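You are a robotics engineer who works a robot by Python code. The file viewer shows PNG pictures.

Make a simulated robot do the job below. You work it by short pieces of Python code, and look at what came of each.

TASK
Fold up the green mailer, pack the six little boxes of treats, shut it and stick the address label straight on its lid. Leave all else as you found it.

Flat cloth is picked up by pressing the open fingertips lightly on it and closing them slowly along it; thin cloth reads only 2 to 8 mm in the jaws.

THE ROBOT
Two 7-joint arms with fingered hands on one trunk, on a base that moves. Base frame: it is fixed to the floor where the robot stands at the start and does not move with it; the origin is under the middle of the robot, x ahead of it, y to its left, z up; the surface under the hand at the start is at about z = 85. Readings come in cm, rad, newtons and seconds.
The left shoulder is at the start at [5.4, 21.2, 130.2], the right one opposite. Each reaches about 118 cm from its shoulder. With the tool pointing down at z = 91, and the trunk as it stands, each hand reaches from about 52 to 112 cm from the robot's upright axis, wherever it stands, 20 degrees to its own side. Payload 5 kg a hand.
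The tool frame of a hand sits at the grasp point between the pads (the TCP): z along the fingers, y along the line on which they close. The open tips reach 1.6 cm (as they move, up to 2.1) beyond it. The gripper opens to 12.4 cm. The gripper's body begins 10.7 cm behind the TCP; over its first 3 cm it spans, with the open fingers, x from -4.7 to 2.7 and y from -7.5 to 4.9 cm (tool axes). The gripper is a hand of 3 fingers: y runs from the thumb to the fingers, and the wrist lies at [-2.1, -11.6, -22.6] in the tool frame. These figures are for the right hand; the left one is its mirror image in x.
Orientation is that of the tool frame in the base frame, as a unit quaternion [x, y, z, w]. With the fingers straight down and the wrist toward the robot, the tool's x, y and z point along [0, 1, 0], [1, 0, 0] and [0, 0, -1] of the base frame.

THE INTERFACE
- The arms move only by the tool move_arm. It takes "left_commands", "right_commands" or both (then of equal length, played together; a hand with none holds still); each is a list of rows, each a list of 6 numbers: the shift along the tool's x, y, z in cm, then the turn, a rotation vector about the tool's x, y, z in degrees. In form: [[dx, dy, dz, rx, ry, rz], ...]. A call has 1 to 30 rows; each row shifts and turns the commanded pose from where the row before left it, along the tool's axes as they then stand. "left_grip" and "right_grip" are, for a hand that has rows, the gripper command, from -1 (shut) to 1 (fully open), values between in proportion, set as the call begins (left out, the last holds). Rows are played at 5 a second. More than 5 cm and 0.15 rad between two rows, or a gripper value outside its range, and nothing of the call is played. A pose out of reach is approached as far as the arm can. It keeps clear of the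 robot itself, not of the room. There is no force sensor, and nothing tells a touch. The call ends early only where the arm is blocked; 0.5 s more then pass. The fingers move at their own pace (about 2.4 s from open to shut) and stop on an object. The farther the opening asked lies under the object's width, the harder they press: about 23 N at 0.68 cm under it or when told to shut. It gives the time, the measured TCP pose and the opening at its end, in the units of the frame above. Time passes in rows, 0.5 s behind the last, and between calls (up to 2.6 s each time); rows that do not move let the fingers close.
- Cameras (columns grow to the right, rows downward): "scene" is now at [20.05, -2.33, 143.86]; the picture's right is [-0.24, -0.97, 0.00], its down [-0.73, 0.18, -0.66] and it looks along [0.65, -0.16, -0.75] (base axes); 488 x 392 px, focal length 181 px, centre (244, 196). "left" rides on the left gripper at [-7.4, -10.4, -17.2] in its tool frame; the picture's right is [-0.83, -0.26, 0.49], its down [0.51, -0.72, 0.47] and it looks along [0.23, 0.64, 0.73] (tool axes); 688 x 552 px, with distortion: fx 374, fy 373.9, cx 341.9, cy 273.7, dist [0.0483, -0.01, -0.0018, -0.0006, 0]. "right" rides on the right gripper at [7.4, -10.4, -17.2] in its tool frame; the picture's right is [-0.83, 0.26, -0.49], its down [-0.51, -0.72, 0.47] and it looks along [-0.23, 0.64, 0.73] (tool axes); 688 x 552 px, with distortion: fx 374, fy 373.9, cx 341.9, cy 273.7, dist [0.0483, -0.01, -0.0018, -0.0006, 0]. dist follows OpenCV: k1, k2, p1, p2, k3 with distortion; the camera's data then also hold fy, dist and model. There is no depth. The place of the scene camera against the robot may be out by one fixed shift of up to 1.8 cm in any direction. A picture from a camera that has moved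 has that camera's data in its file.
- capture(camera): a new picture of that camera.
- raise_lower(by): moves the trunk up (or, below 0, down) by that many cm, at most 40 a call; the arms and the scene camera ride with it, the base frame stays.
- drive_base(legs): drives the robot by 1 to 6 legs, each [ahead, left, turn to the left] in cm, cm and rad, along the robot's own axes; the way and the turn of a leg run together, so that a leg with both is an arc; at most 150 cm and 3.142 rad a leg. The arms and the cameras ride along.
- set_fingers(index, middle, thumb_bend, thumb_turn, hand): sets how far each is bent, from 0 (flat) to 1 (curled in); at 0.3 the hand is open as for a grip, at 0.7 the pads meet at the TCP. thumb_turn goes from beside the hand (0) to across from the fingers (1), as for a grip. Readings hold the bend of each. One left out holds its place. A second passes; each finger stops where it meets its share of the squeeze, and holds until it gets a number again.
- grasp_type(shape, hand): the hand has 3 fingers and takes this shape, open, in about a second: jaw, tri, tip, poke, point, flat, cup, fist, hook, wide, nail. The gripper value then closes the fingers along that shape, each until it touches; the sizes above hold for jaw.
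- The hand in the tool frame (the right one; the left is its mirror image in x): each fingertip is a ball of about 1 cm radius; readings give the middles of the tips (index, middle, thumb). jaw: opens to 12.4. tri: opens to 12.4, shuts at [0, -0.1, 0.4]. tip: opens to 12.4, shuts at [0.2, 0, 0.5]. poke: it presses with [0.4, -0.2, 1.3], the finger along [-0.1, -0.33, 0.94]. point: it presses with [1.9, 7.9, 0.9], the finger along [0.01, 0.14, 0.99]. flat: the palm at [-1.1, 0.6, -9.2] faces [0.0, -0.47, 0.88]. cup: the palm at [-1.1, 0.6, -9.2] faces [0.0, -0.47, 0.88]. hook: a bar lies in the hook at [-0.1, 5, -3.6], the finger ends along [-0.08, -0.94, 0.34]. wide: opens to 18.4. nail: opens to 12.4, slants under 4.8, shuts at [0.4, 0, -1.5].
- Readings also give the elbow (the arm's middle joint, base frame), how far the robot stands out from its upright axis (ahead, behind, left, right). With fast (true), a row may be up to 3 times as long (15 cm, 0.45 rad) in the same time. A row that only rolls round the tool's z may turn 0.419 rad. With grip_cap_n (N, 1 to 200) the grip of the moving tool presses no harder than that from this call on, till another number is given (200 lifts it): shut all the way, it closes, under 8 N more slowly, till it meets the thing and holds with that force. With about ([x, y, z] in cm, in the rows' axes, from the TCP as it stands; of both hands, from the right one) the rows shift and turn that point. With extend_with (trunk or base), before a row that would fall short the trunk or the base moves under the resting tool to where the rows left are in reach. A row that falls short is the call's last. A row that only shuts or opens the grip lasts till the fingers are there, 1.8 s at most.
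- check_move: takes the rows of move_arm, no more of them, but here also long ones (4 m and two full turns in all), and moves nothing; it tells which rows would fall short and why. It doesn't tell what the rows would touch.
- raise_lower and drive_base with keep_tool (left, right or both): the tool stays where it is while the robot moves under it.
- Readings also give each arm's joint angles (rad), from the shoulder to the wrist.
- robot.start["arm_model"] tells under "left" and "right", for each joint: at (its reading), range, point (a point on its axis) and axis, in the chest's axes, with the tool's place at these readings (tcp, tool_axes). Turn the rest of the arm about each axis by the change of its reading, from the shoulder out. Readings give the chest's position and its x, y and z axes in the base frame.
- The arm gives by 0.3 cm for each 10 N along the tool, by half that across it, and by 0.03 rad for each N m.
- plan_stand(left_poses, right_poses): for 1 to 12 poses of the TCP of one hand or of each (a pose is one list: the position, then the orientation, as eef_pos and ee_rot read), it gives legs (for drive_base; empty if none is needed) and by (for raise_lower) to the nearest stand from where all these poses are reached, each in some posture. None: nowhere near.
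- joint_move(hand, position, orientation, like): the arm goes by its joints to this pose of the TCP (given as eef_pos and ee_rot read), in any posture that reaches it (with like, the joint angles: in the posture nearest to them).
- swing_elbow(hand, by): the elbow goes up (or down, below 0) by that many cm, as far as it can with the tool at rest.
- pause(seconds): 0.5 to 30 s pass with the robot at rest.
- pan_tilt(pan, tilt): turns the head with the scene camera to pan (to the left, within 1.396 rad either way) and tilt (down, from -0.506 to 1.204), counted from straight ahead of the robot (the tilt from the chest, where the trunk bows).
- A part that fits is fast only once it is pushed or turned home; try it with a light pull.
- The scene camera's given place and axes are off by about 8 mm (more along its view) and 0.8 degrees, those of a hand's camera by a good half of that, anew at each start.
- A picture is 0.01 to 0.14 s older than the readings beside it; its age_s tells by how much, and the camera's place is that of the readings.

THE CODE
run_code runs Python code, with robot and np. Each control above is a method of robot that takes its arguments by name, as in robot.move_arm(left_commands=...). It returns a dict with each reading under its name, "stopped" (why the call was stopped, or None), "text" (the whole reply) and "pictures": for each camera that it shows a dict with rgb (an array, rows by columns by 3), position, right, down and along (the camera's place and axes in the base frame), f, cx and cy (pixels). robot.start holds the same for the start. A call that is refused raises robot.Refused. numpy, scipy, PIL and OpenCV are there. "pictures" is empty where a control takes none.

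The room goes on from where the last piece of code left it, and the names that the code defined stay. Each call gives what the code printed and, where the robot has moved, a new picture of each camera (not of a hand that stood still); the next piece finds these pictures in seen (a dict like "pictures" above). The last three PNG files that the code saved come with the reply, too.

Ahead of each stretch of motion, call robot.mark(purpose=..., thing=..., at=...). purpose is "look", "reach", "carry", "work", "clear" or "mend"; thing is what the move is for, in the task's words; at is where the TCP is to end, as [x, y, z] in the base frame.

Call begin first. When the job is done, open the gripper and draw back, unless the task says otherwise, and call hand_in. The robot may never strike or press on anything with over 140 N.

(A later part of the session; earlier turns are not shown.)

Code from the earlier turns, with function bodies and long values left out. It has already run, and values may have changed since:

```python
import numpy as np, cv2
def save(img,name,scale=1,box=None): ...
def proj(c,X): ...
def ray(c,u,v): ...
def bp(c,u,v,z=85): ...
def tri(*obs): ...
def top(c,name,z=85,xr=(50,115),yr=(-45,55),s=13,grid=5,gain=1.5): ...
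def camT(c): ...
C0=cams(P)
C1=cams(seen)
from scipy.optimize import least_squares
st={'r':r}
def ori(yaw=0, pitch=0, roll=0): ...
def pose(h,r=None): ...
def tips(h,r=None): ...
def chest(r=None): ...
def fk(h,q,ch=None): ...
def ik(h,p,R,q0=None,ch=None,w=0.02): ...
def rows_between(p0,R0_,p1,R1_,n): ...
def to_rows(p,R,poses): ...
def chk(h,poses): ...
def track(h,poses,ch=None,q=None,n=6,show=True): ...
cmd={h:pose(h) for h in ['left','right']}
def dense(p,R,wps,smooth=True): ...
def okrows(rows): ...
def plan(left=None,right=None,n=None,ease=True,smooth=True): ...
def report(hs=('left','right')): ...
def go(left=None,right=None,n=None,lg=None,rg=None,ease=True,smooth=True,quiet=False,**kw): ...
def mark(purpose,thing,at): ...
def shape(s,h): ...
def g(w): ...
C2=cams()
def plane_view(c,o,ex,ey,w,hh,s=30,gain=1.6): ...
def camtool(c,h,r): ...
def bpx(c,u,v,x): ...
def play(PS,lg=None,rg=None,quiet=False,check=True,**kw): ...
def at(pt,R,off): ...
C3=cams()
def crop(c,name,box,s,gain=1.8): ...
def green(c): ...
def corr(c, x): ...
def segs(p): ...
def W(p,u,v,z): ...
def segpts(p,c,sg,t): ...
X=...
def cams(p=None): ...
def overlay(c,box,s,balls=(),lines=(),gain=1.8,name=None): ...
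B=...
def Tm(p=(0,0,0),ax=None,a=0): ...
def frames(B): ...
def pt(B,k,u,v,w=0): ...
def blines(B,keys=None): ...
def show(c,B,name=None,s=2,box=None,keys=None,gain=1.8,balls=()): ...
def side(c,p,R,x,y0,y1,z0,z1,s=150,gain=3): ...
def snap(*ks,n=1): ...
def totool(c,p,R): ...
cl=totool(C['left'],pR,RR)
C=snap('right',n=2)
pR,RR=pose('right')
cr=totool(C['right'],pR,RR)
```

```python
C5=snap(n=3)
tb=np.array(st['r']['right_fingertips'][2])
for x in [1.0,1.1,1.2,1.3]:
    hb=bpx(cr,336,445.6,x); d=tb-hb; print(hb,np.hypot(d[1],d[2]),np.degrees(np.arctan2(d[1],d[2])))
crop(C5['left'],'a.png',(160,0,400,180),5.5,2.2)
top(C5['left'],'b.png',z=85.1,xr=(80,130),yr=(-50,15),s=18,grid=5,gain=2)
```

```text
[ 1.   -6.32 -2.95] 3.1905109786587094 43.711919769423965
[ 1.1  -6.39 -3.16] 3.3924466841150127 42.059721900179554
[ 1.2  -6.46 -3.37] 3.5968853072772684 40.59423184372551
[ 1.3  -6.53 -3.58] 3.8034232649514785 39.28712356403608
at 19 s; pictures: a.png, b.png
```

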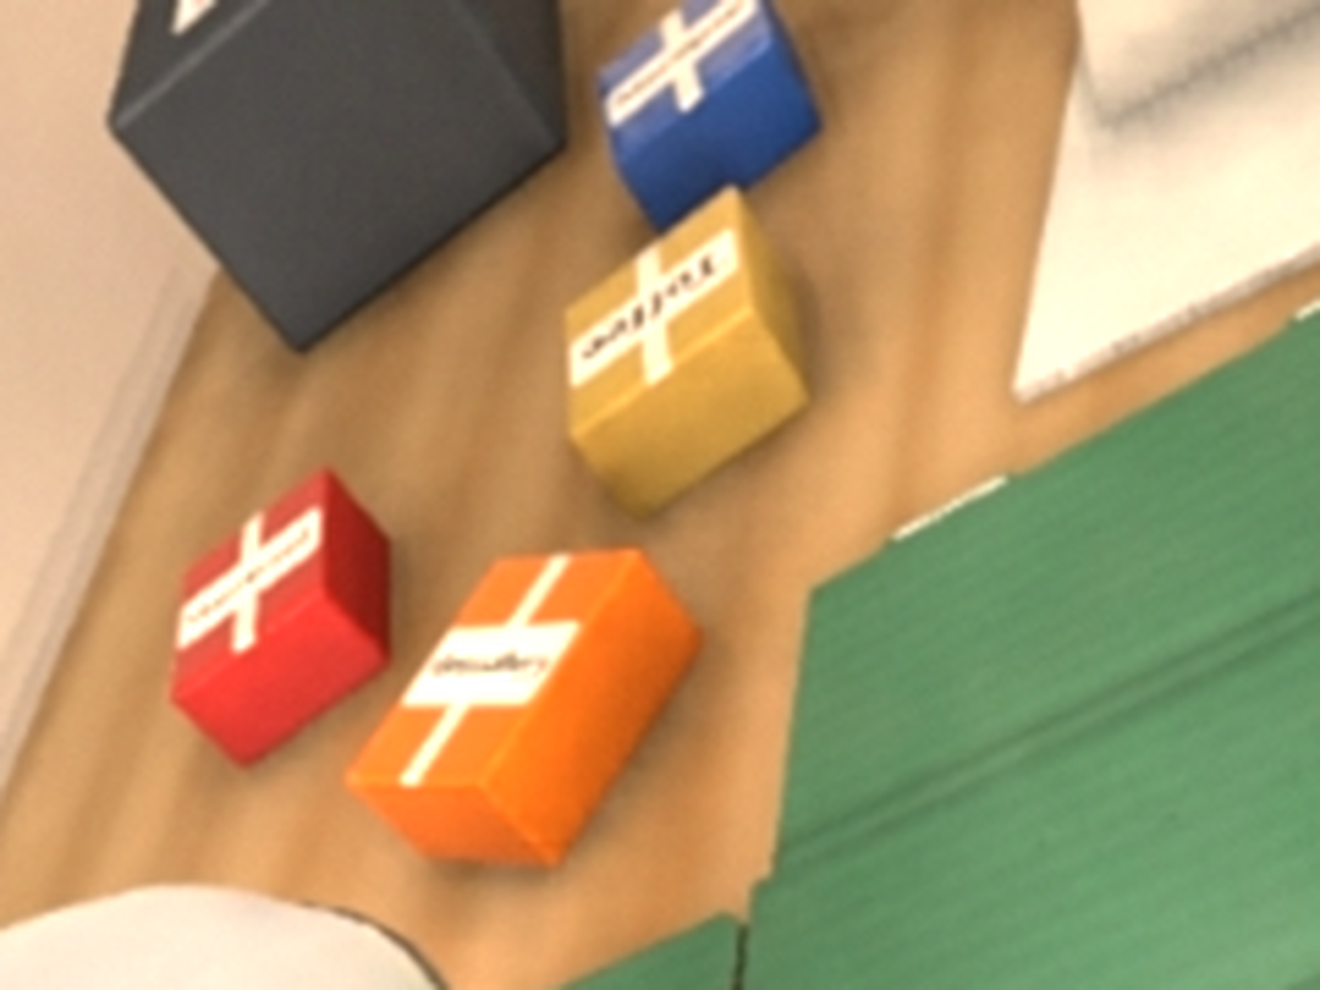

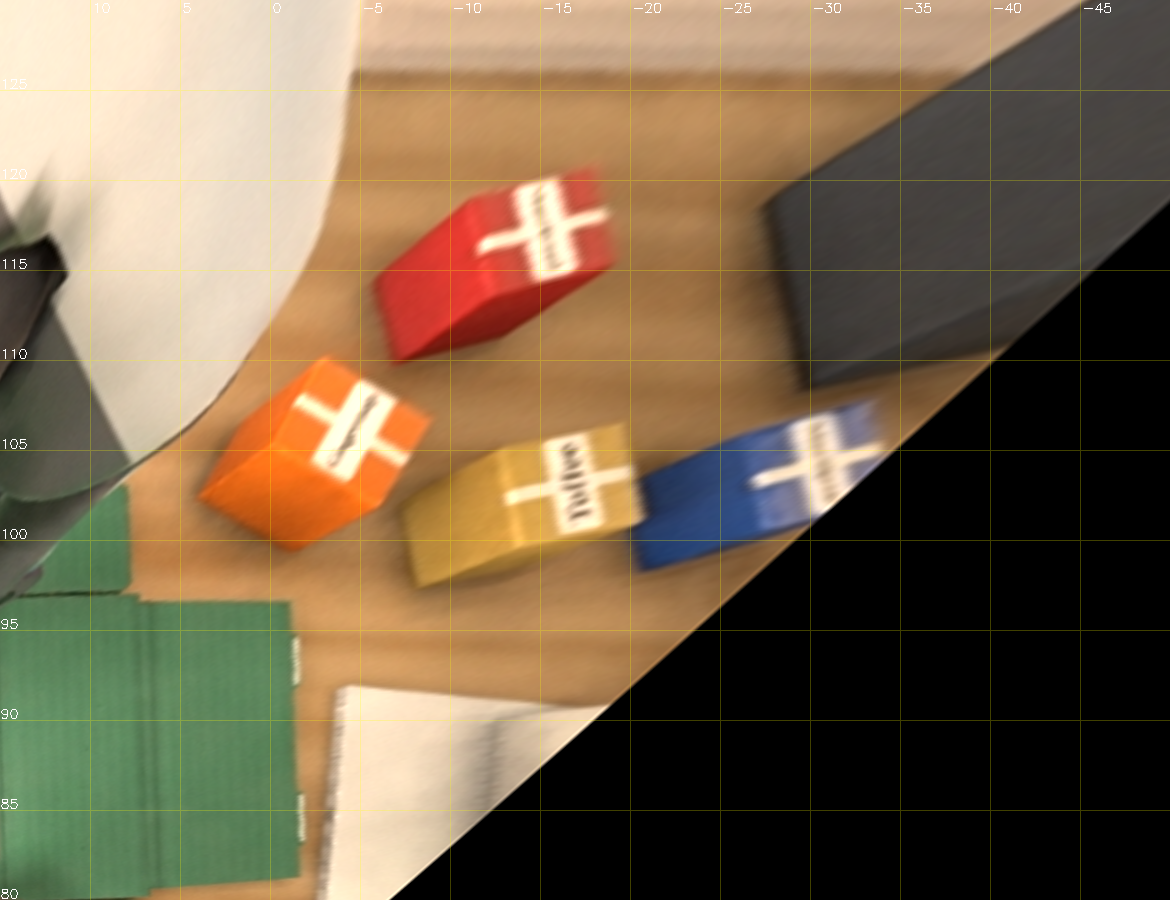

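```python
TH=np.array([0.15,-4.12,-0.64]); Rf=ori(0,15)
mark('work','green mailer front wall',[76.3,24,86.3])
r=go(left=[([90.5,29.5,86.3],ori(-70,0))],right=[at([70.4,24.2,85.95],Rf,TH)],n=3)
r=go(right=[at([72.25,24.2,86.0],Rf,TH)],n=5,ease=False)
C=snap('right',n=2); show(C['right'],B,'a.png',5,(200,290,460,530),balls=tips('right')[[0,2]])
```

```text
rows 3
left p [90.37 29.37 86.79] dev [-0.13 -0.13  0.49] rot [-0.39 -0.62  0.12] gap 9.48 jaw elbow [ 51.63  65.68 105.26] 
   tips [[91.45, 23.75, 86.37], [93.84, 24.65, 86.32], [88.42, 34.94, 86.31]] tool [[-0.92, 5.65, 0.47], [1.63, 5.62, 0.54], [0.08, -5.91, 0.42]] 
   q [1.318, 0.342, -0.932, 1.248, 1.25, -1.155, -0.616]
right p [74.27 24.2  86.67] dev [-0.28  0.15  0.27] rot [0.09 0.23 0.47] gap 5.98 nail elbow [26.42 -2.57 85.77] 
   tips [[78.03, 24.31, 88.2], [72.43, 22.88, 92.04], [70.15, 24.17, 86.25]] tool [[0.08, 4.03, -0.52], [-1.3, -0.42, -5.67], [0.0, -4.09, -0.64]] 
   q [0.579, 0.304, -0.511, 2.103, -0.113, -1.37, 0.604]
rows 5
right p [75.93 24.26 86.82] dev [-0.47  0.21  0.37] rot [0.01 0.7  0.46] gap 6.0 nail elbow [27.76 -2.31 85.76] 
   tips [[79.7, 24.37, 88.32], [74.13, 22.95, 92.21], [71.71, 24.33, 86.39]] tool [[0.08, 4.03, -0.52], [-1.3, -0.42, -5.67], [0.1, -4.19, -0.62]] 
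   q [0.611, 0.293, -0.504, 2.065, -0.094, -1.368, 0.59]
at 22 s; pictures: scene, right, left, a.png
```

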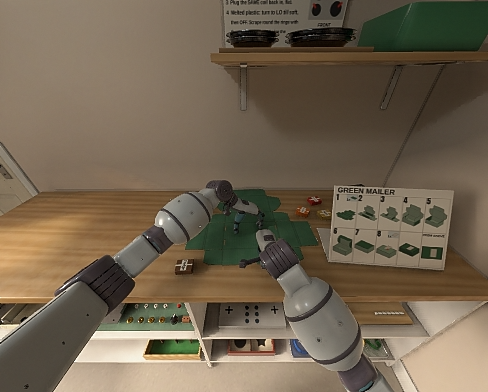

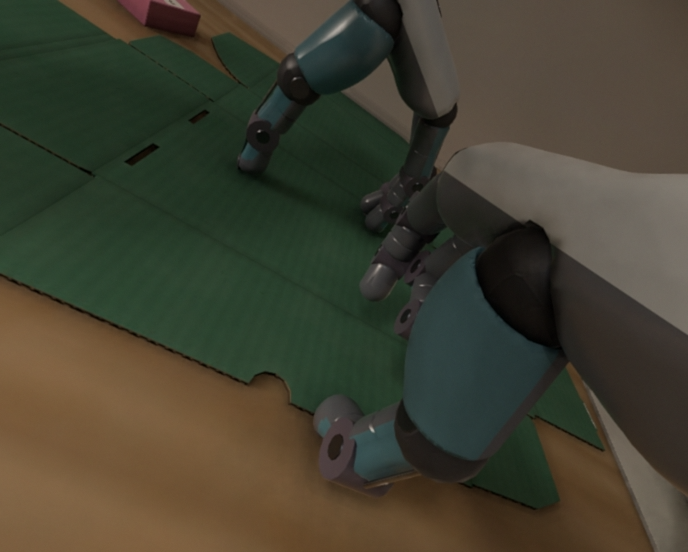

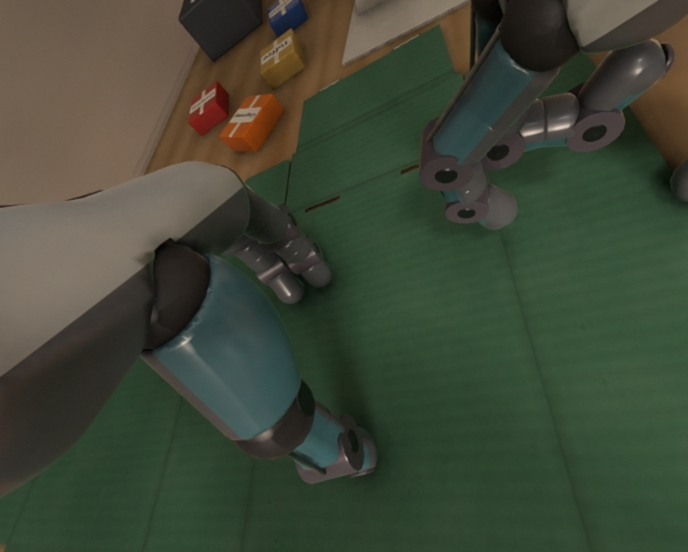

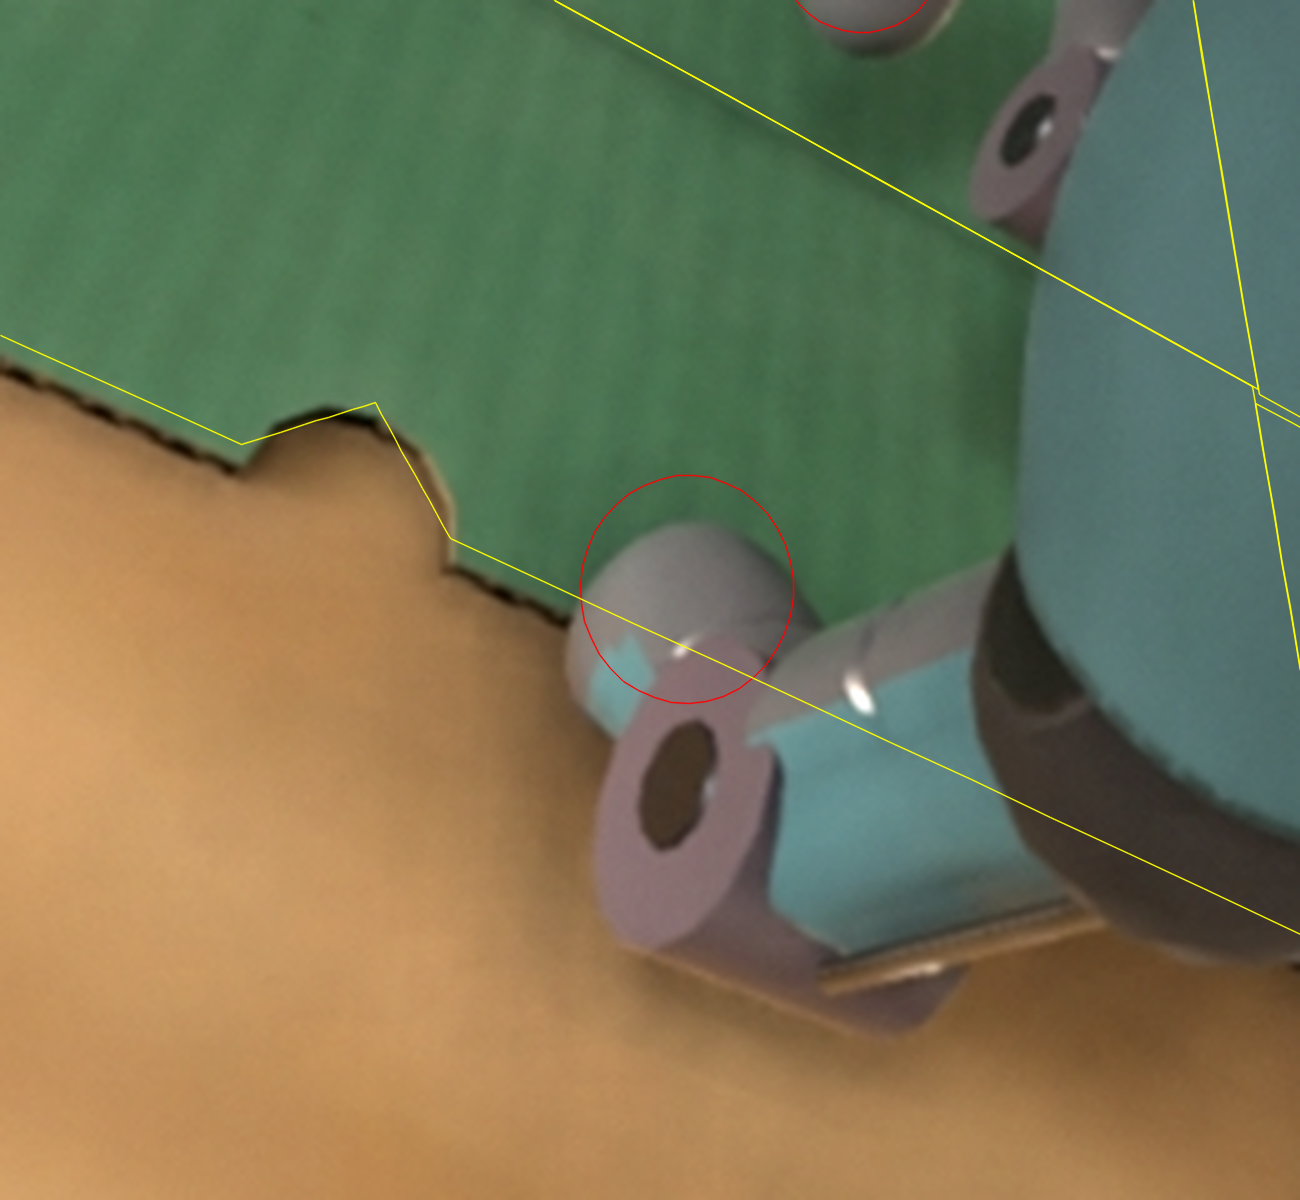

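```python
mark('work','green mailer front wall',[77.5,24,90])
W_=[]
for a in [3,7,12,18,24,30]:
    t=np.radians(a); W_.append(at([79.6-7.35*np.cos(t),24.2,86.35+7.35*np.sin(t)],ori(0,15-a*0.3),TH))
r=go(right=W_,n=9,ease=False)
C=snap('right','left',n=2); B2=dict(B,F=30); show(C['right'],B2,'a.png',2,balls=tips('right')[[0,2]],keys=['base','F','eFL','eFR'])
```

```text
rows 9
right p [77.33 24.1  89.84] dev [-0.07  0.05  0.02] rot [-0.08  0.08  0.17] gap 5.96 nail elbow [33.44 -0.87 87.74] 
   tips [[81.29, 24.19, 90.77], [76.33, 22.81, 95.44], [73.3, 24.17, 90.06]] tool [[0.08, 4.03, -0.52], [-1.3, -0.42, -5.67], [0.08, -3.99, -0.63]] 
   q [0.735, 0.258, -0.476, 2.021, 0.037, -1.569, 0.539]
at 25 s; pictures: scene, right, a.png
```

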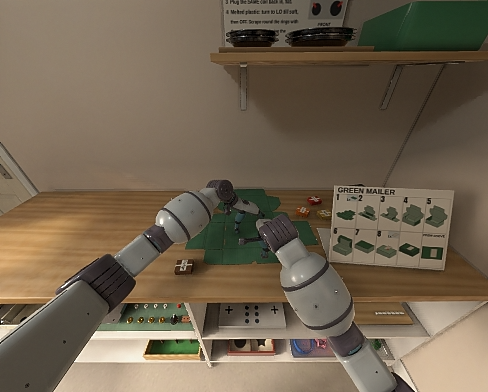

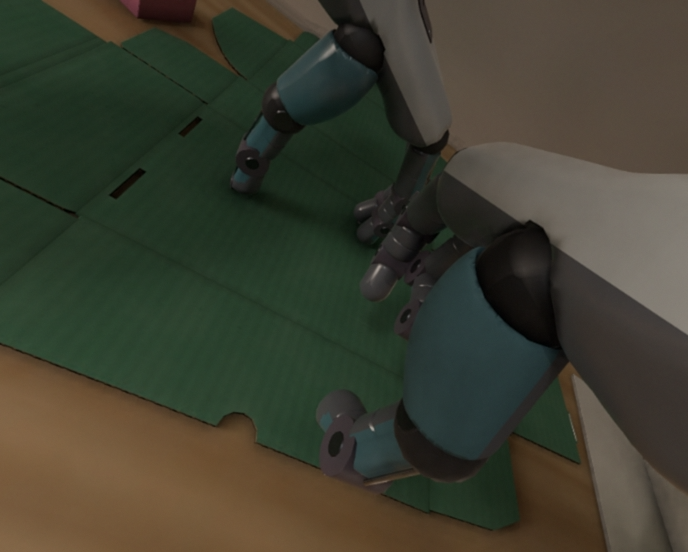

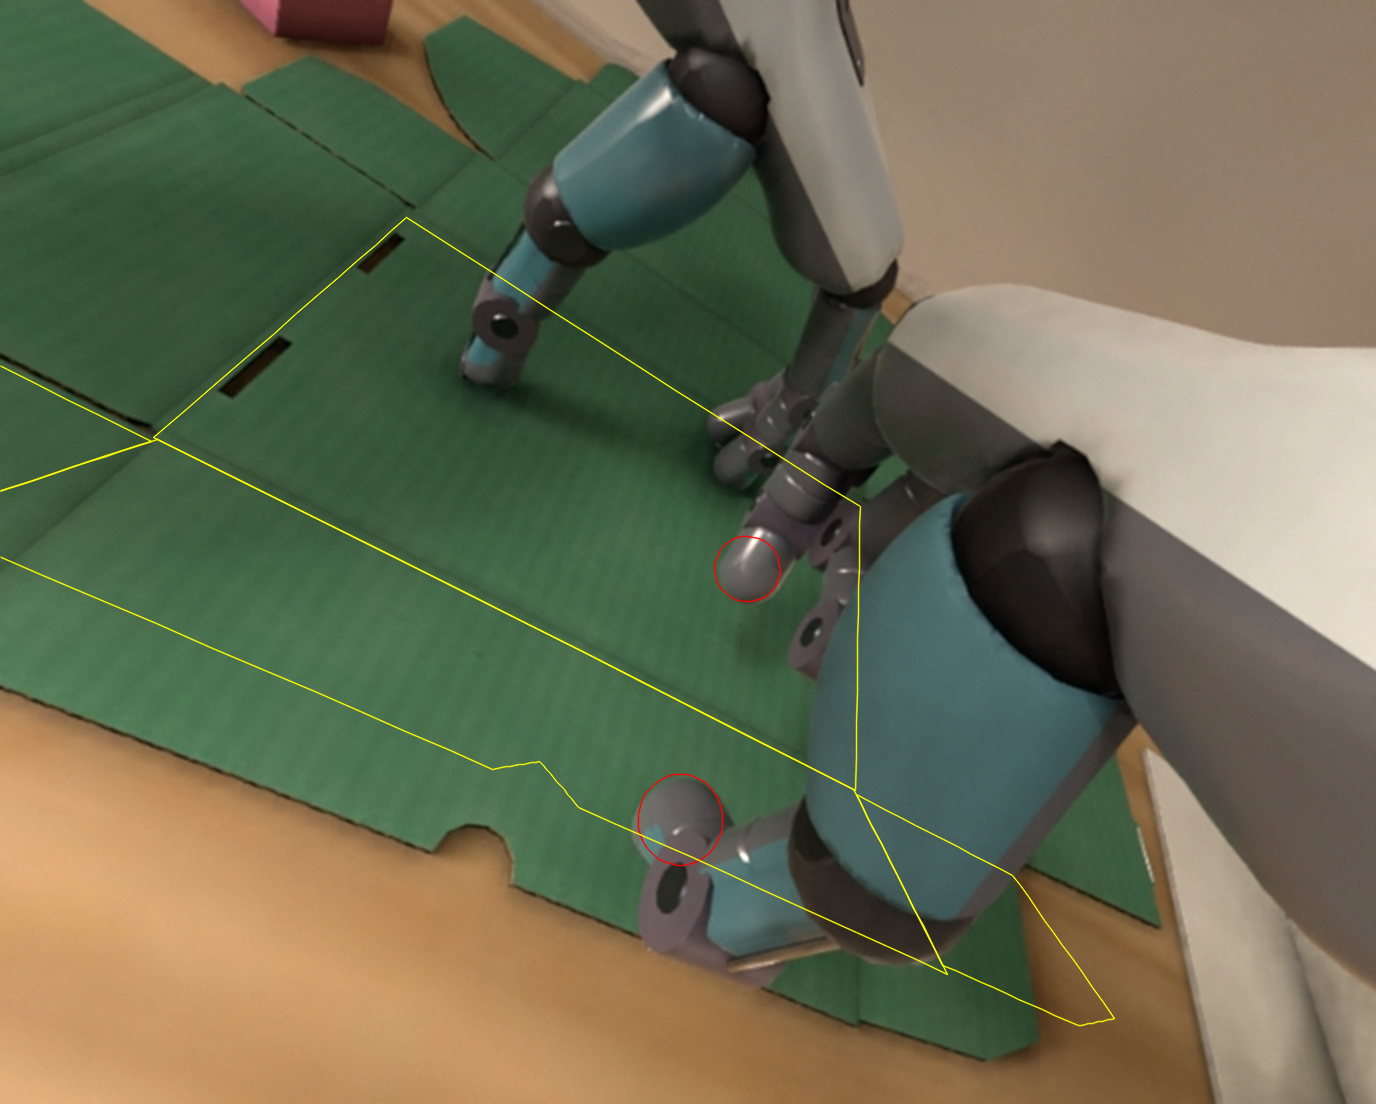

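```python
def fix(c,k): return corr(c,X[k])
ZT=85.1
l1=fix(C1['left'],'left'); l0=fix(C0['left'],'left'); l3=fix(C3['left'],'left'); r2=fix(C2['right'],'right'); r3=fix(C3['right'],'right')
a=top(l1,None,z=ZT+2.5,xr=(62,78),yr=(44,62),s=35,grid=2); b=top(l1,None,z=ZT,xr=(62,78),yr=(44,62),s=35,grid=2)
c_=top(l0,None,z=ZT+2.5,xr=(96,112),yr=(42,60),s=35,grid=2); d=top(l3,None,z=ZT+2.5,xr=(96,112),yr=(42,60),s=35,grid=2)
save(np.vstack([np.hstack([a,b]),np.hstack([c_,d])]),'a.png')
a=top(r2,None,z=ZT,xr=(52,66),yr=(-30,60),s=15,grid=2);b=top(l0,None,z=ZT,xr=(52,66),yr=(-30,60),s=15,grid=2,gain=1);c_=top(fix(C1['right'],'right'),None,z=ZT,xr=(52,66),yr=(-30,60),s=15,grid=2);d=top(fix(C1['scene'],'scene'),None,z=ZT,xr=(52,66),yr=(-30,60),s=15,grid=2,gain=1.2)
save(np.vstack([a,b,c_,d]),'b.png')
print('pink height', tri((r3,90+232/5,203/5),(l3,84,438)), bp(r3,90+203/5,305/5,ZT))
```

```text
pink height (array([103.55,  49.17,  87.78]), [1.97119759816826, 1.9711975981682546]) [102.17  50.55  85.1 ]
at 25 s; pictures: a.png, b.png
```

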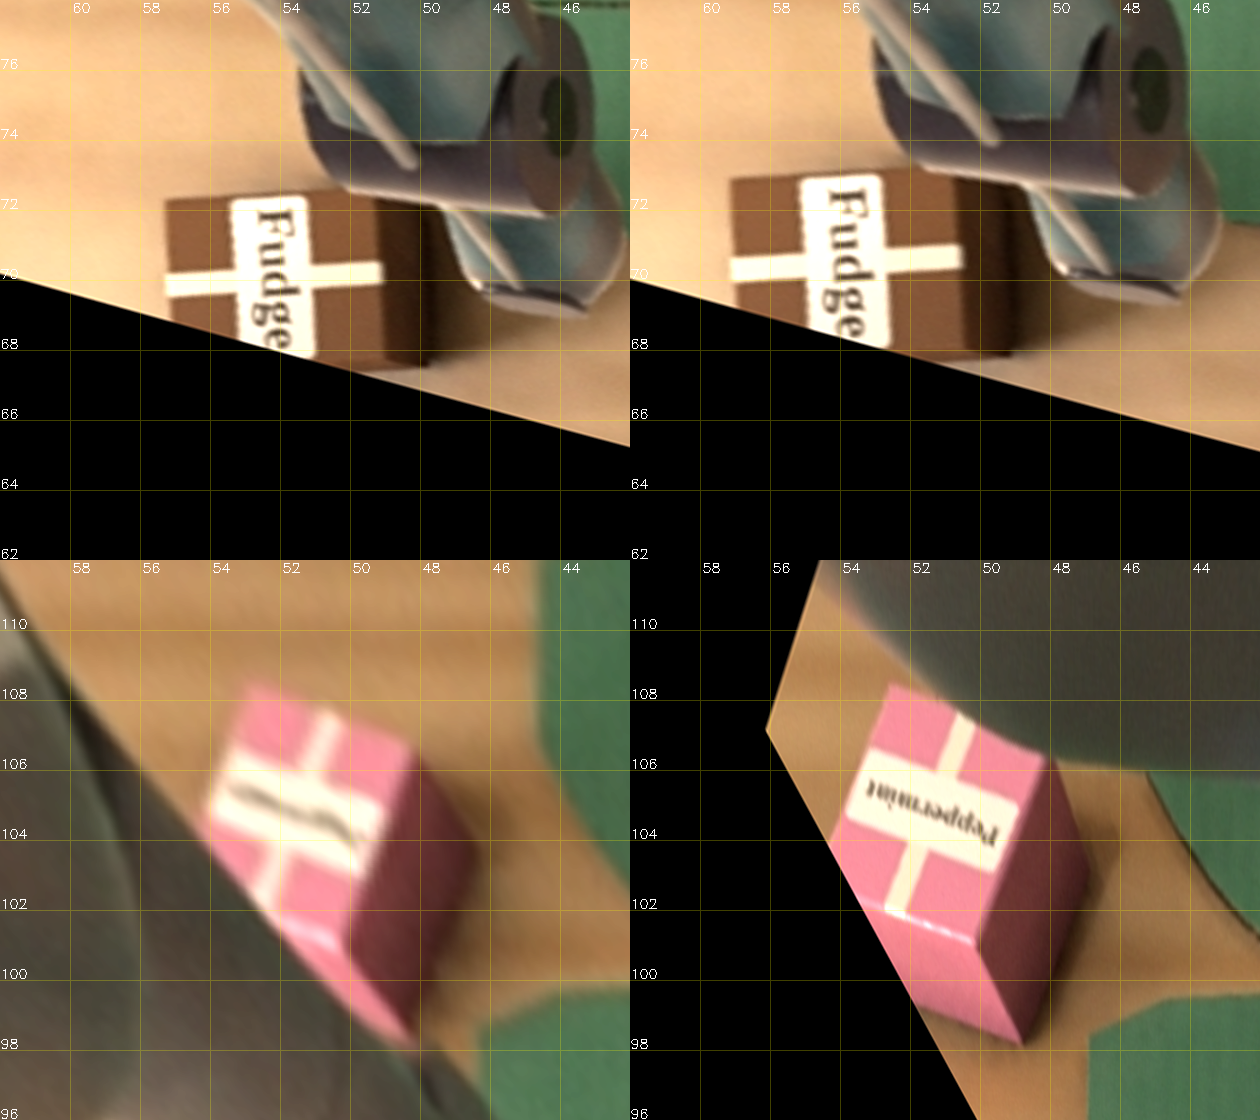

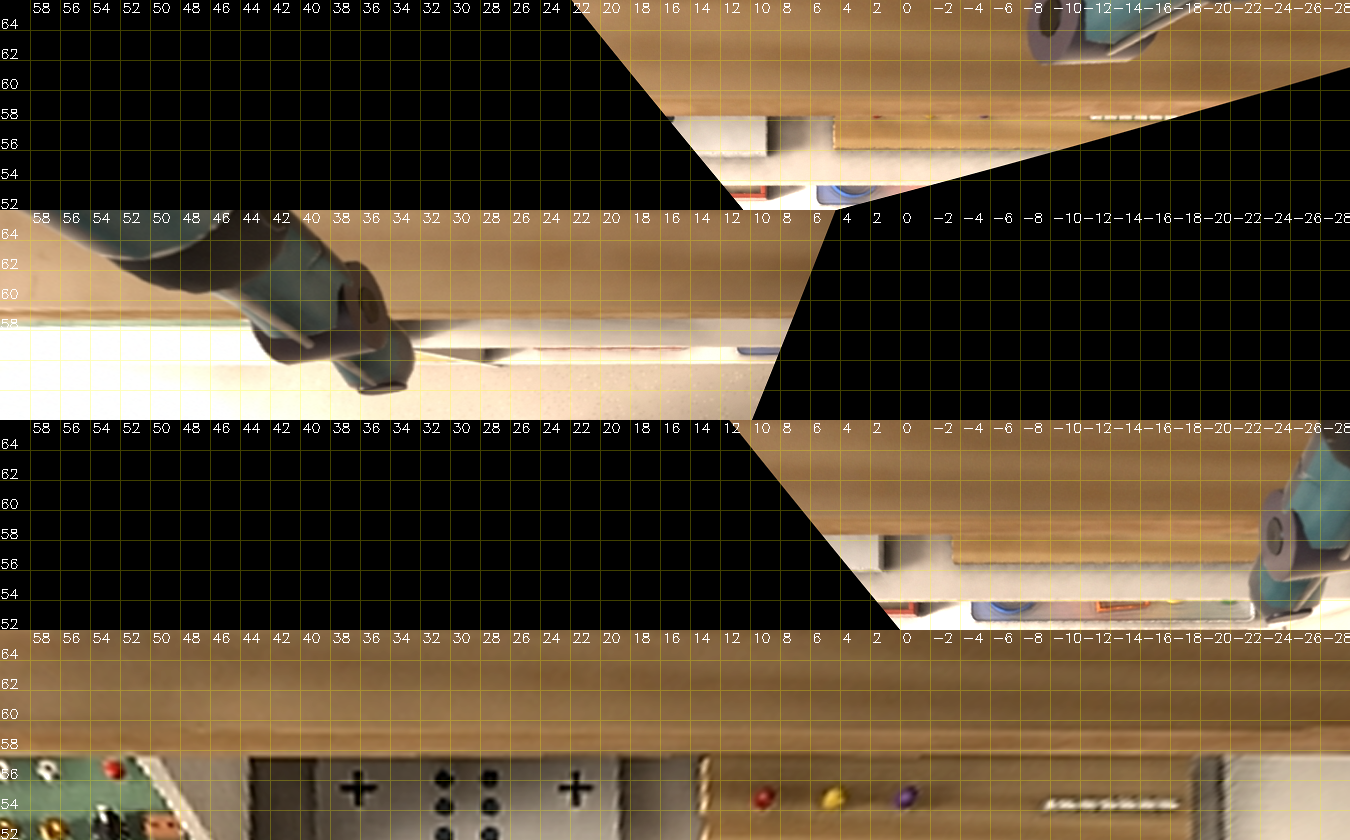

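```python
mark('reach','brown box of treats',[70.1,54,87])
r=go(left=[([89.5,31,91],ori(-62,0)),([77,48,96],ori(-15,0)),([70.1,54,91.5],ori(3.4,0))],right=[([74,22,93],ori(0,12)),([69,17,94],ori(0,30))],lg=g(8.5),n=13)
C=snap(n=2)
a=top(C['left'],None,z=ZT+2.4,xr=(62,78),yr=(44,62),s=35,grid=2); b=top(C['scene'],None,z=ZT,xr=(60,130),yr=(30,120),s=8,grid=10,gain=1.2)
save(np.hstack([a,b]),'a.png')
```

```text
rows 13
left p [69.89 53.72 91.48] dev [-0.21 -0.28 -0.02] rot [-0.51 -0.34  0.14] gap 8.37 jaw elbow [ 30.6   89.04 104.59] 
   tips [[75.19, 53.2, 91.01], [75.02, 55.55, 91.07], [64.57, 53.47, 91.17]] tool [[-0.84, 5.26, 0.51], [1.52, 5.23, 0.42], [0.09, -5.33, 0.28]] 
   q [0.887, 0.92, -0.723, 2.204, 0.522, -1.447, 0.981]
right p [68.95 16.91 93.91] dev [-0.05 -0.09 -0.09] rot [-0.26  0.12  0.27] gap 5.96 nail elbow [ 17.64 -10.05  86.75] 
   tips [[72.19, 17.02, 96.37], [65.77, 15.62, 98.62], [65.18, 16.97, 92.47]] tool [[0.08, 4.03, -0.52], [-1.3, -0.42, -5.67], [0.08, -3.99, -0.63]] 
   q [0.386, 0.459, -0.403, 2.372, -0.211, -1.196, 0.649]
at 28 s; pictures: scene, right, left, a.png
```

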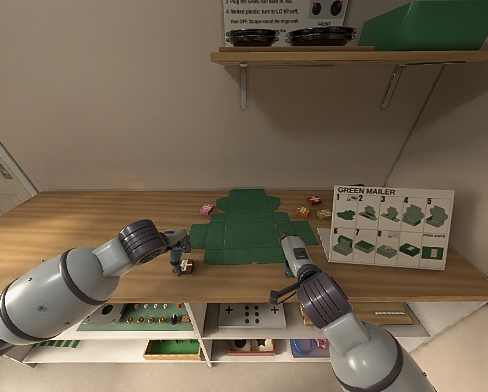

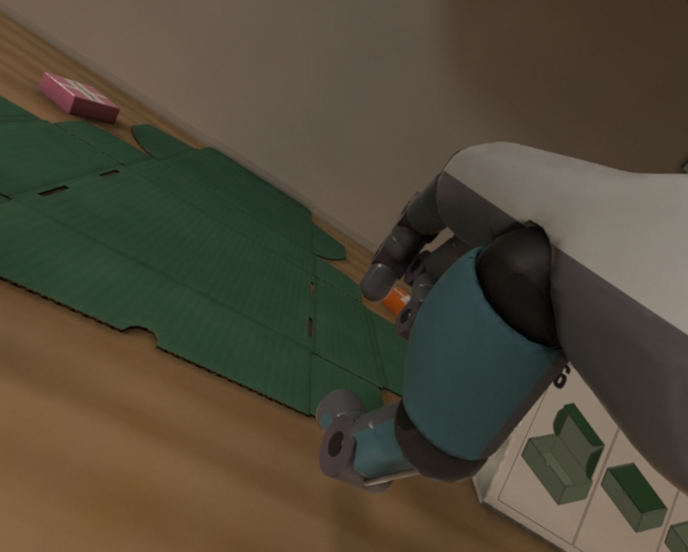

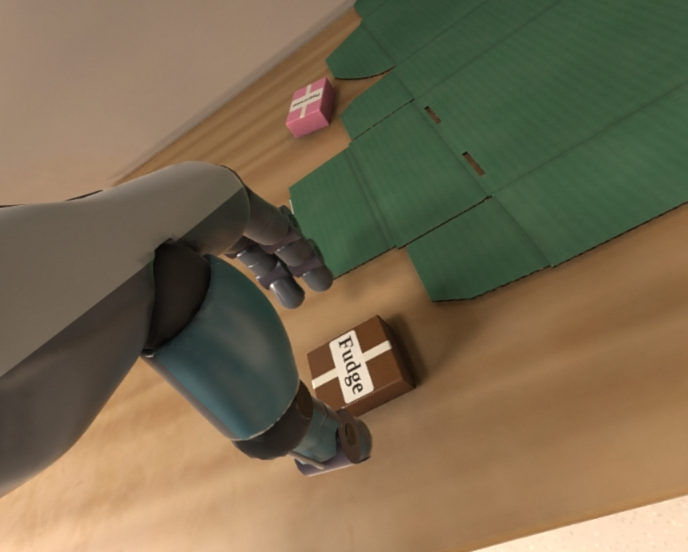

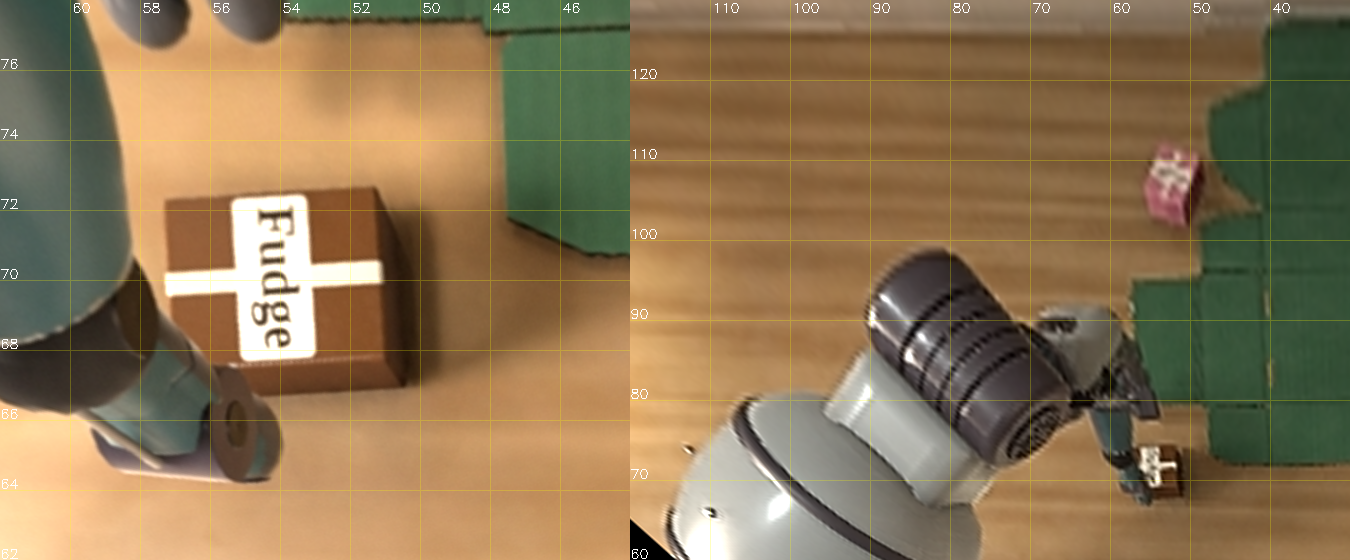

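```python
Rb=ori(3.4,0)
r=go(left=[([70.2,54.2,87.1],Rb)],n=3,quiet=True)
r=go(left=[cmd['left']],lg=-1,grip_cap_n=8)
assert 4.2<r['left_finger_gap']<5.1
mark('carry','brown box of treats',[99,66,87.2])
r=go(left=[([71.5,55,91],Rb),([96,65,91],ori(0,0)),([99,66,87.2],ori(0,0))],n=12)
r=go(left=[cmd['left']],lg=g(9),quiet=True)
mark('reach','green mailer',[89.3,28.5,86.3])
r=go(left=[([98.5,65,92.5],ori(-3,0)),([91,35,93],ori(-68,0)),([89.3,28.5,88],ori(-80,0))],lg=1,n=14,grip_cap_n=200)
```

```text
rows 1
left p [69.99 54.01 87.08] dev [-0.21 -0.19 -0.02] rot [-0.22 -0.12 -0.02] gap 4.39 jaw elbow [ 28.84  88.44 103.46] 
   tips [[73.07, 53.41, 86.57], [73.05, 55.78, 86.62], [66.52, 53.74, 86.69]] tool [[-0.78, 3.04, 0.52], [1.59, 3.16, 0.46], [-0.06, -3.48, 0.38]] 
   q [0.831, 0.909, -0.744, 2.159, 0.463, -1.377, 0.979]
rows 12
left p [98.84 65.97 86.99] dev [-0.16 -0.03 -0.21] rot [-0.18  0.14  0.35] gap 4.32 jaw elbow [ 44.57  79.43 106.43] 
   tips [[101.88, 65.21, 86.47], [101.87, 67.63, 86.43], [95.36, 65.89, 86.62]] tool [[-0.78, 3.04, 0.52], [1.64, 3.04, 0.55], [-0.06, -3.48, 0.38]] 
   q [1.23, 0.653, -0.747, 1.255, 0.728, -1.08, 0.374]
rows 14
left p [89.1  28.29 87.99] dev [-0.2  -0.21 -0.01] rot [-0.36  0.03 -0.08] gap 11.73 jaw elbow [ 52.5   64.75 106.11] 
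   tips [[89.47, 21.41, 87.52], [91.93, 21.47, 87.58], [87.87, 35.57, 87.73]] tool [[-0.82, 6.84, 0.51], [1.62, 7.21, 0.45], [0.05, -7.38, 0.21]] 
   q [1.34, 0.318, -0.922, 1.222, 1.335, -1.25, -0.785]
at 40 s; pictures: scene, left
```

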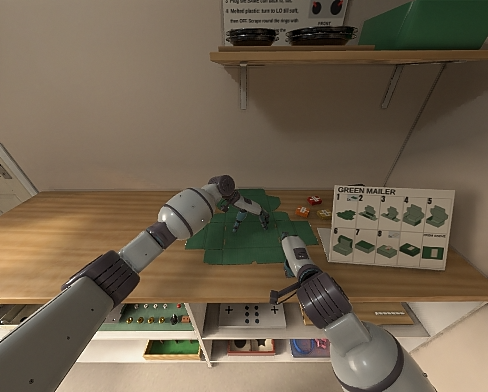

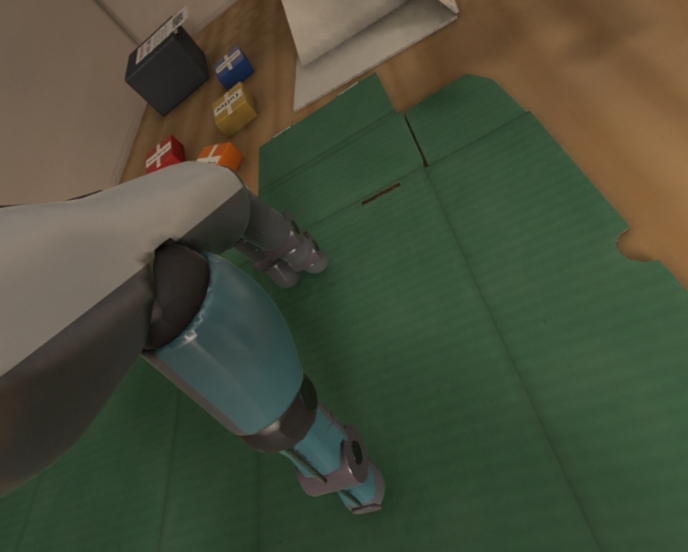

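```python
C6=snap(n=3)
def fitB(B,keys,obs,prior=None,verbose=True):
    # obs: (cam,panel,u,v,px,py)
    def f(x):
        b=dict(B); b.update(zip(keys,x)); M=frames(b)
        o=[proj(c,(M[k]@[u,v,0,1])[:3])-[px,py] for c,k,u,v,px,py in obs]
        return np.r_[np.ravel(o),0.02*(x-[B[k] for k in keys])]
    s=least_squares(f,[B[k] for k in keys],loss='soft_l1',f_scale=2); b=dict(B); b.update(zip(keys,map(float,s.x)))
    if verbose: print({k:round(b[k],2) for k in keys},'res',np.round(s.fun[:2*len(obs)],1))
    return b
print('board corner',bp(r2,285,341,ZT),'foot',bp(C6['left'],294,111,ZT),bp(C6['left'],458,14,ZT))
c=C6['left']
B=fitB(B,['x','y','t'],[(c,'base',-4.3,-12.1,381,194),(c,'F',-7.84,-12.5,530,112),(c,'F',-7.84,-1.1,629,231),(c,'F',-7.84,1.1,657,260),(c,'s2R',-7.75,-7.75,376,73)])
print('tab tip',pt(B,'s2R',-5,-8.0),'lid flap',pt(B,'fL',12.8,6.84))
mark('carry','green mailer',[69.3,30,86.3])
r=go(left=[([89.3,28.5,86.25],ori(-80,0)),([88.5,28.9,86.25],ori(-82.5,0))],n=5,smooth=False)
C=snap('left','right'); show(C['left'],B,'a.png',2)
```

```text
board corner [73.04 -2.03 85.1 ] foot [91.84 -4.01 85.1 ] [72.54 -2.49 85.1 ]
{'x': 87.92, 'y': 28.12, 't': 2.44} res [ 0.2  2.  -0.7  0.7 -0.3 -2.7  0.2  0.7  1.1 -0.9]
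tab tip [84.17 -1.27 85.25] lid flap [115.85  47.92  85.25]
rows 5
left p [88.57 28.76 86.54] dev [ 0.07 -0.14  0.29] rot [-1.13 -0.72  0.46] gap 11.74 jaw elbow [ 51.78  64.85 104.98] 
   tips [[88.71, 21.86, 86.17], [91.2, 21.66, 86.33], [87.6, 36.07, 86.17]] tool [[-0.82, 6.84, 0.51], [1.62, 7.39, 0.38], [0.05, -7.38, 0.21]] 
   q [1.316, 0.325, -0.915, 1.225, 1.351, -1.241, -0.841]
at 43 s; pictures: scene, left, a.png
```

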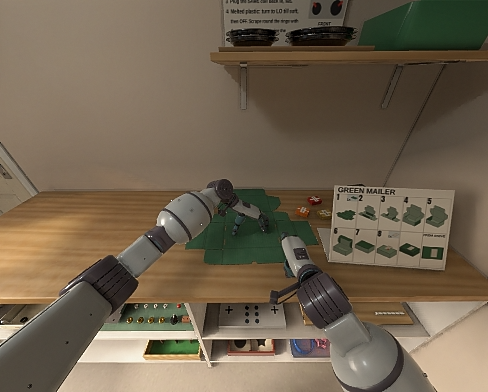

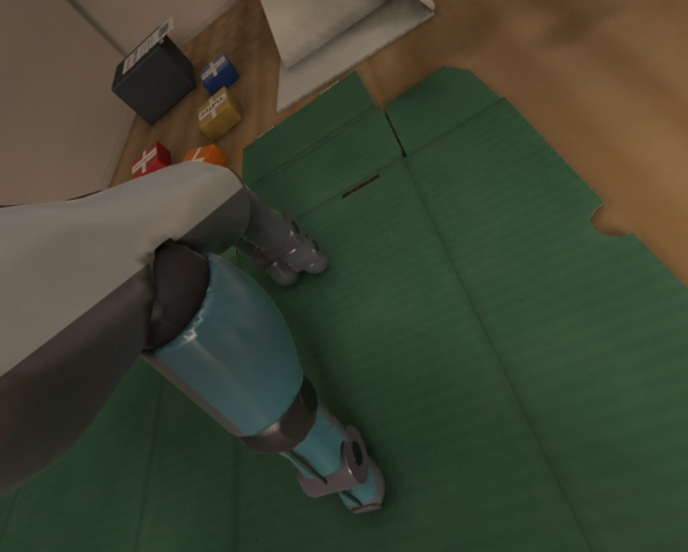

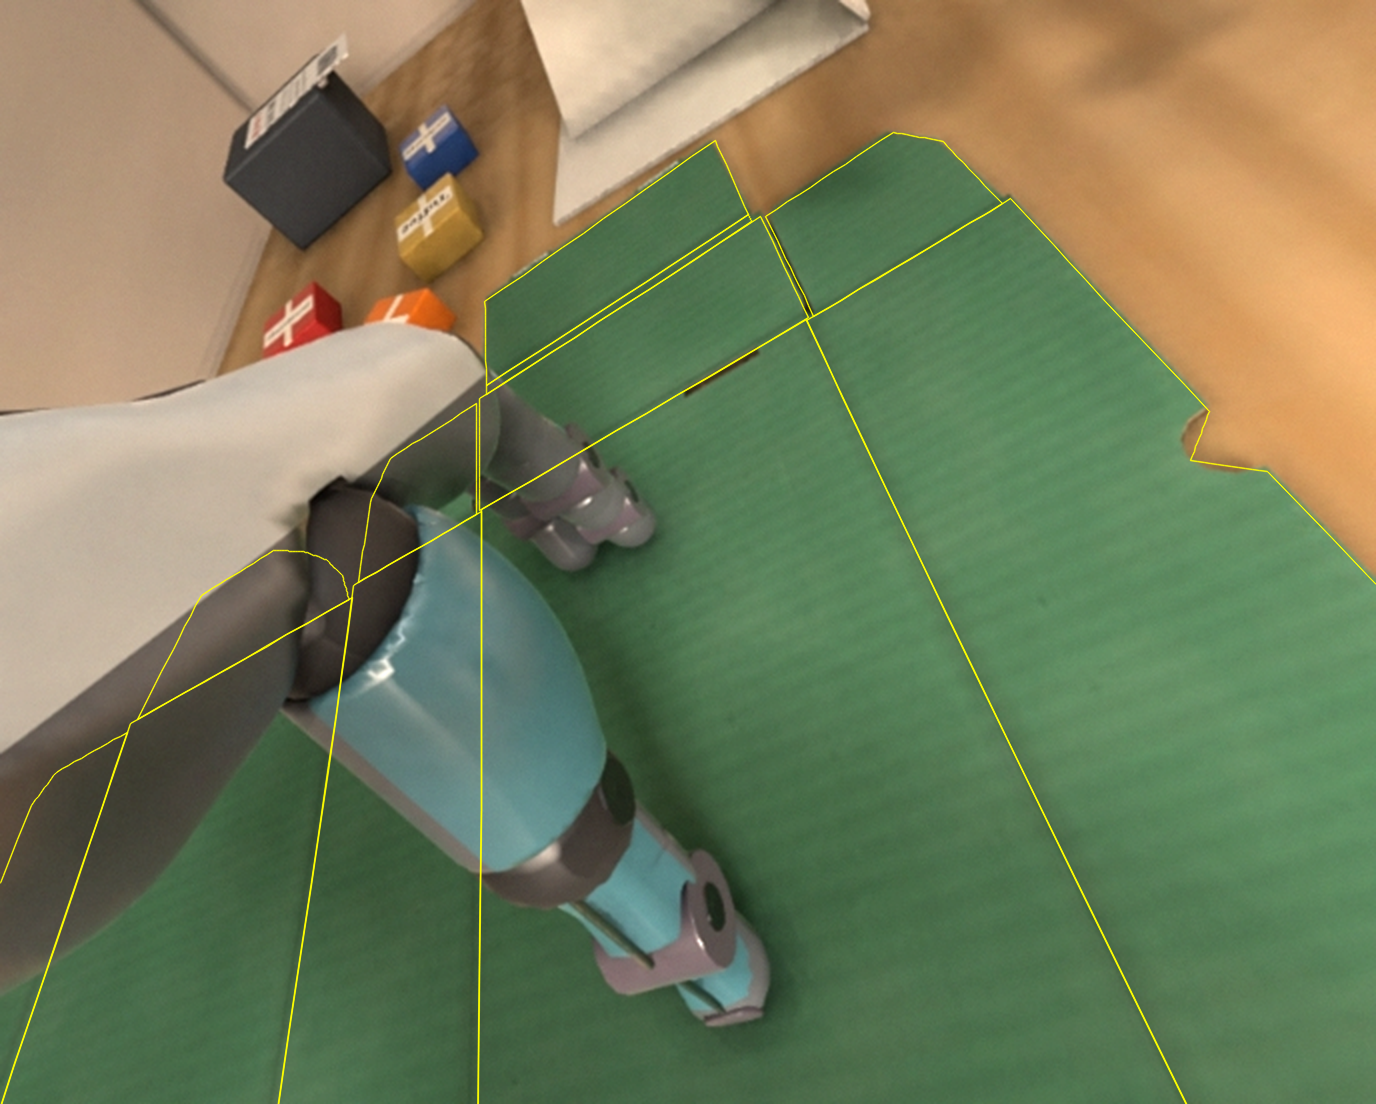

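```python
mark('mend','green mailer',[89,26.5,85])
r=shape('wide','left'); report(['left'])
C=snap('left','right',n=2); pL,RL=pose('left')
save(side(C['right'],pL,RL,-0.3,-13,13,-12,3,50,2.5),'a.png')
```

```text
left p [88.47 28.8  86.21] dev [-0.03 -0.1  -0.04] rot [-0.56 -0.12  0.23] gap 17.52 wide elbow [ 51.87  65.02 105.07] 
   tips [[88.89, 18.94, 87.97], [91.37, 19.35, 87.85], [87.09, 38.98, 87.89]] tool [[-0.91, 9.84, -1.66], [1.6, 9.77, -1.54], [0.0, -10.26, -1.78]] 
   q [1.318, 0.323, -0.922, 1.22, 1.349, -1.25, -0.843]
at 44 s; pictures: scene, left, a.png
```

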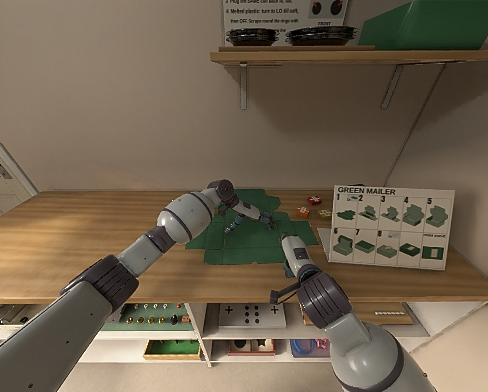

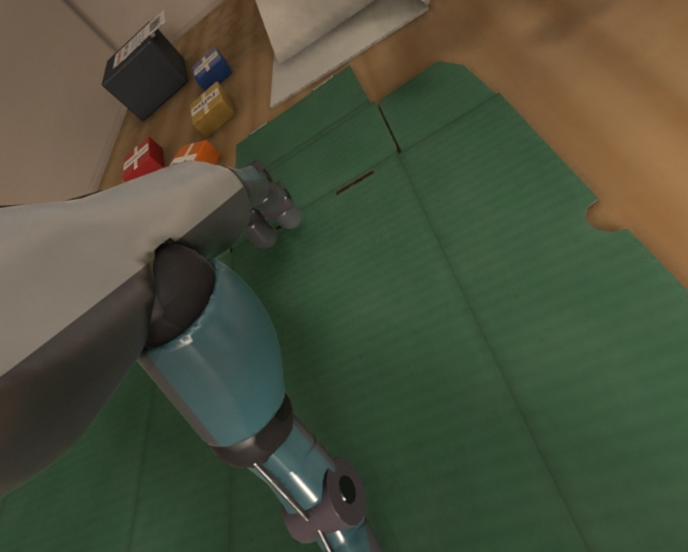

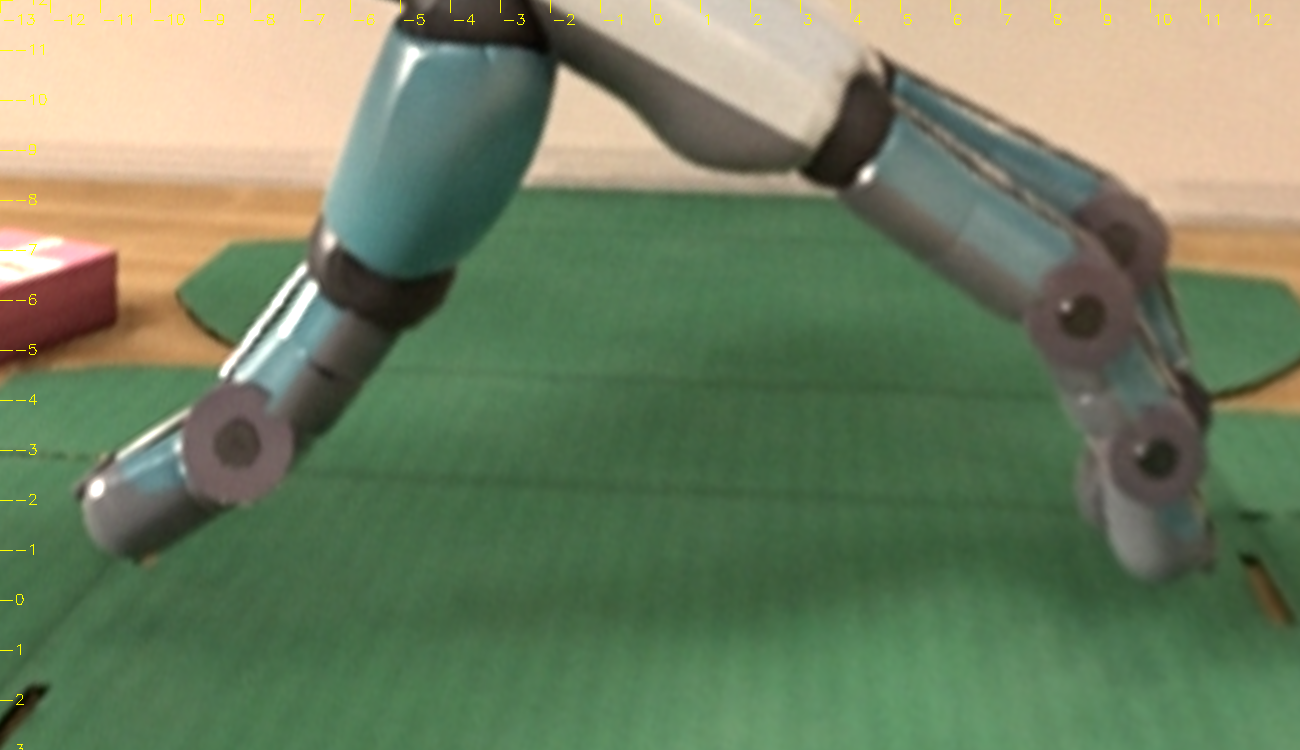

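```python
mark('carry','green mailer',[69.3,27,84.3])
r=go(left=[([89,26.2,85.4],ori(-82,0)),([89,26,84.25],ori(-82,0))],n=3)
r=go(left=[([86,26.5,84.25],ori(-85,0))],n=4)
C=snap('left','right'); B2=dict(B,x=B['x']-2.9,y=B['y']+0.5,t=B['t']-3); show(C['left'],B2,'a.png',2)
```

```text
rows 3
left p [88.93 26.02 84.38] dev [-0.07  0.02  0.13] rot [-0.31 -0.19  0.08] gap 18.4 wide elbow [ 52.36  62.31 104.76] 
   tips [[89.37, 15.9, 86.33], [92.0, 16.1, 86.3], [87.46, 36.28, 86.38]] tool [[-0.98, 10.09, -1.89], [1.65, 10.26, -1.86], [0.0, -10.36, -2.06]] 
   q [1.318, 0.265, -0.935, 1.157, 1.318, -1.22, -0.845]
rows 4
left p [85.9  26.42 84.35] dev [-0.1  -0.08  0.1 ] rot [-0.38 -0.43  0.31] gap 18.35 wide elbow [ 51.15  64.74 103.8 ] 
   tips [[85.85, 16.3, 86.31], [88.38, 16.38, 86.13], [85.04, 36.64, 86.31]] tool [[-0.98, 10.09, -1.89], [1.55, 10.24, -1.69], [0.1, -10.24, -2.03]] 
   q [1.288, 0.314, -0.951, 1.26, 1.337, -1.229, -0.84]
code18:13: RuntimeWarning: invalid value encountered in cast
  cv2.polylines(im,[f(proj(c,q)).astype(np.int32)],False,(255,255,0),1,cv2.LINE_AA)
at 47 s; pictures: scene, left, a.png
```

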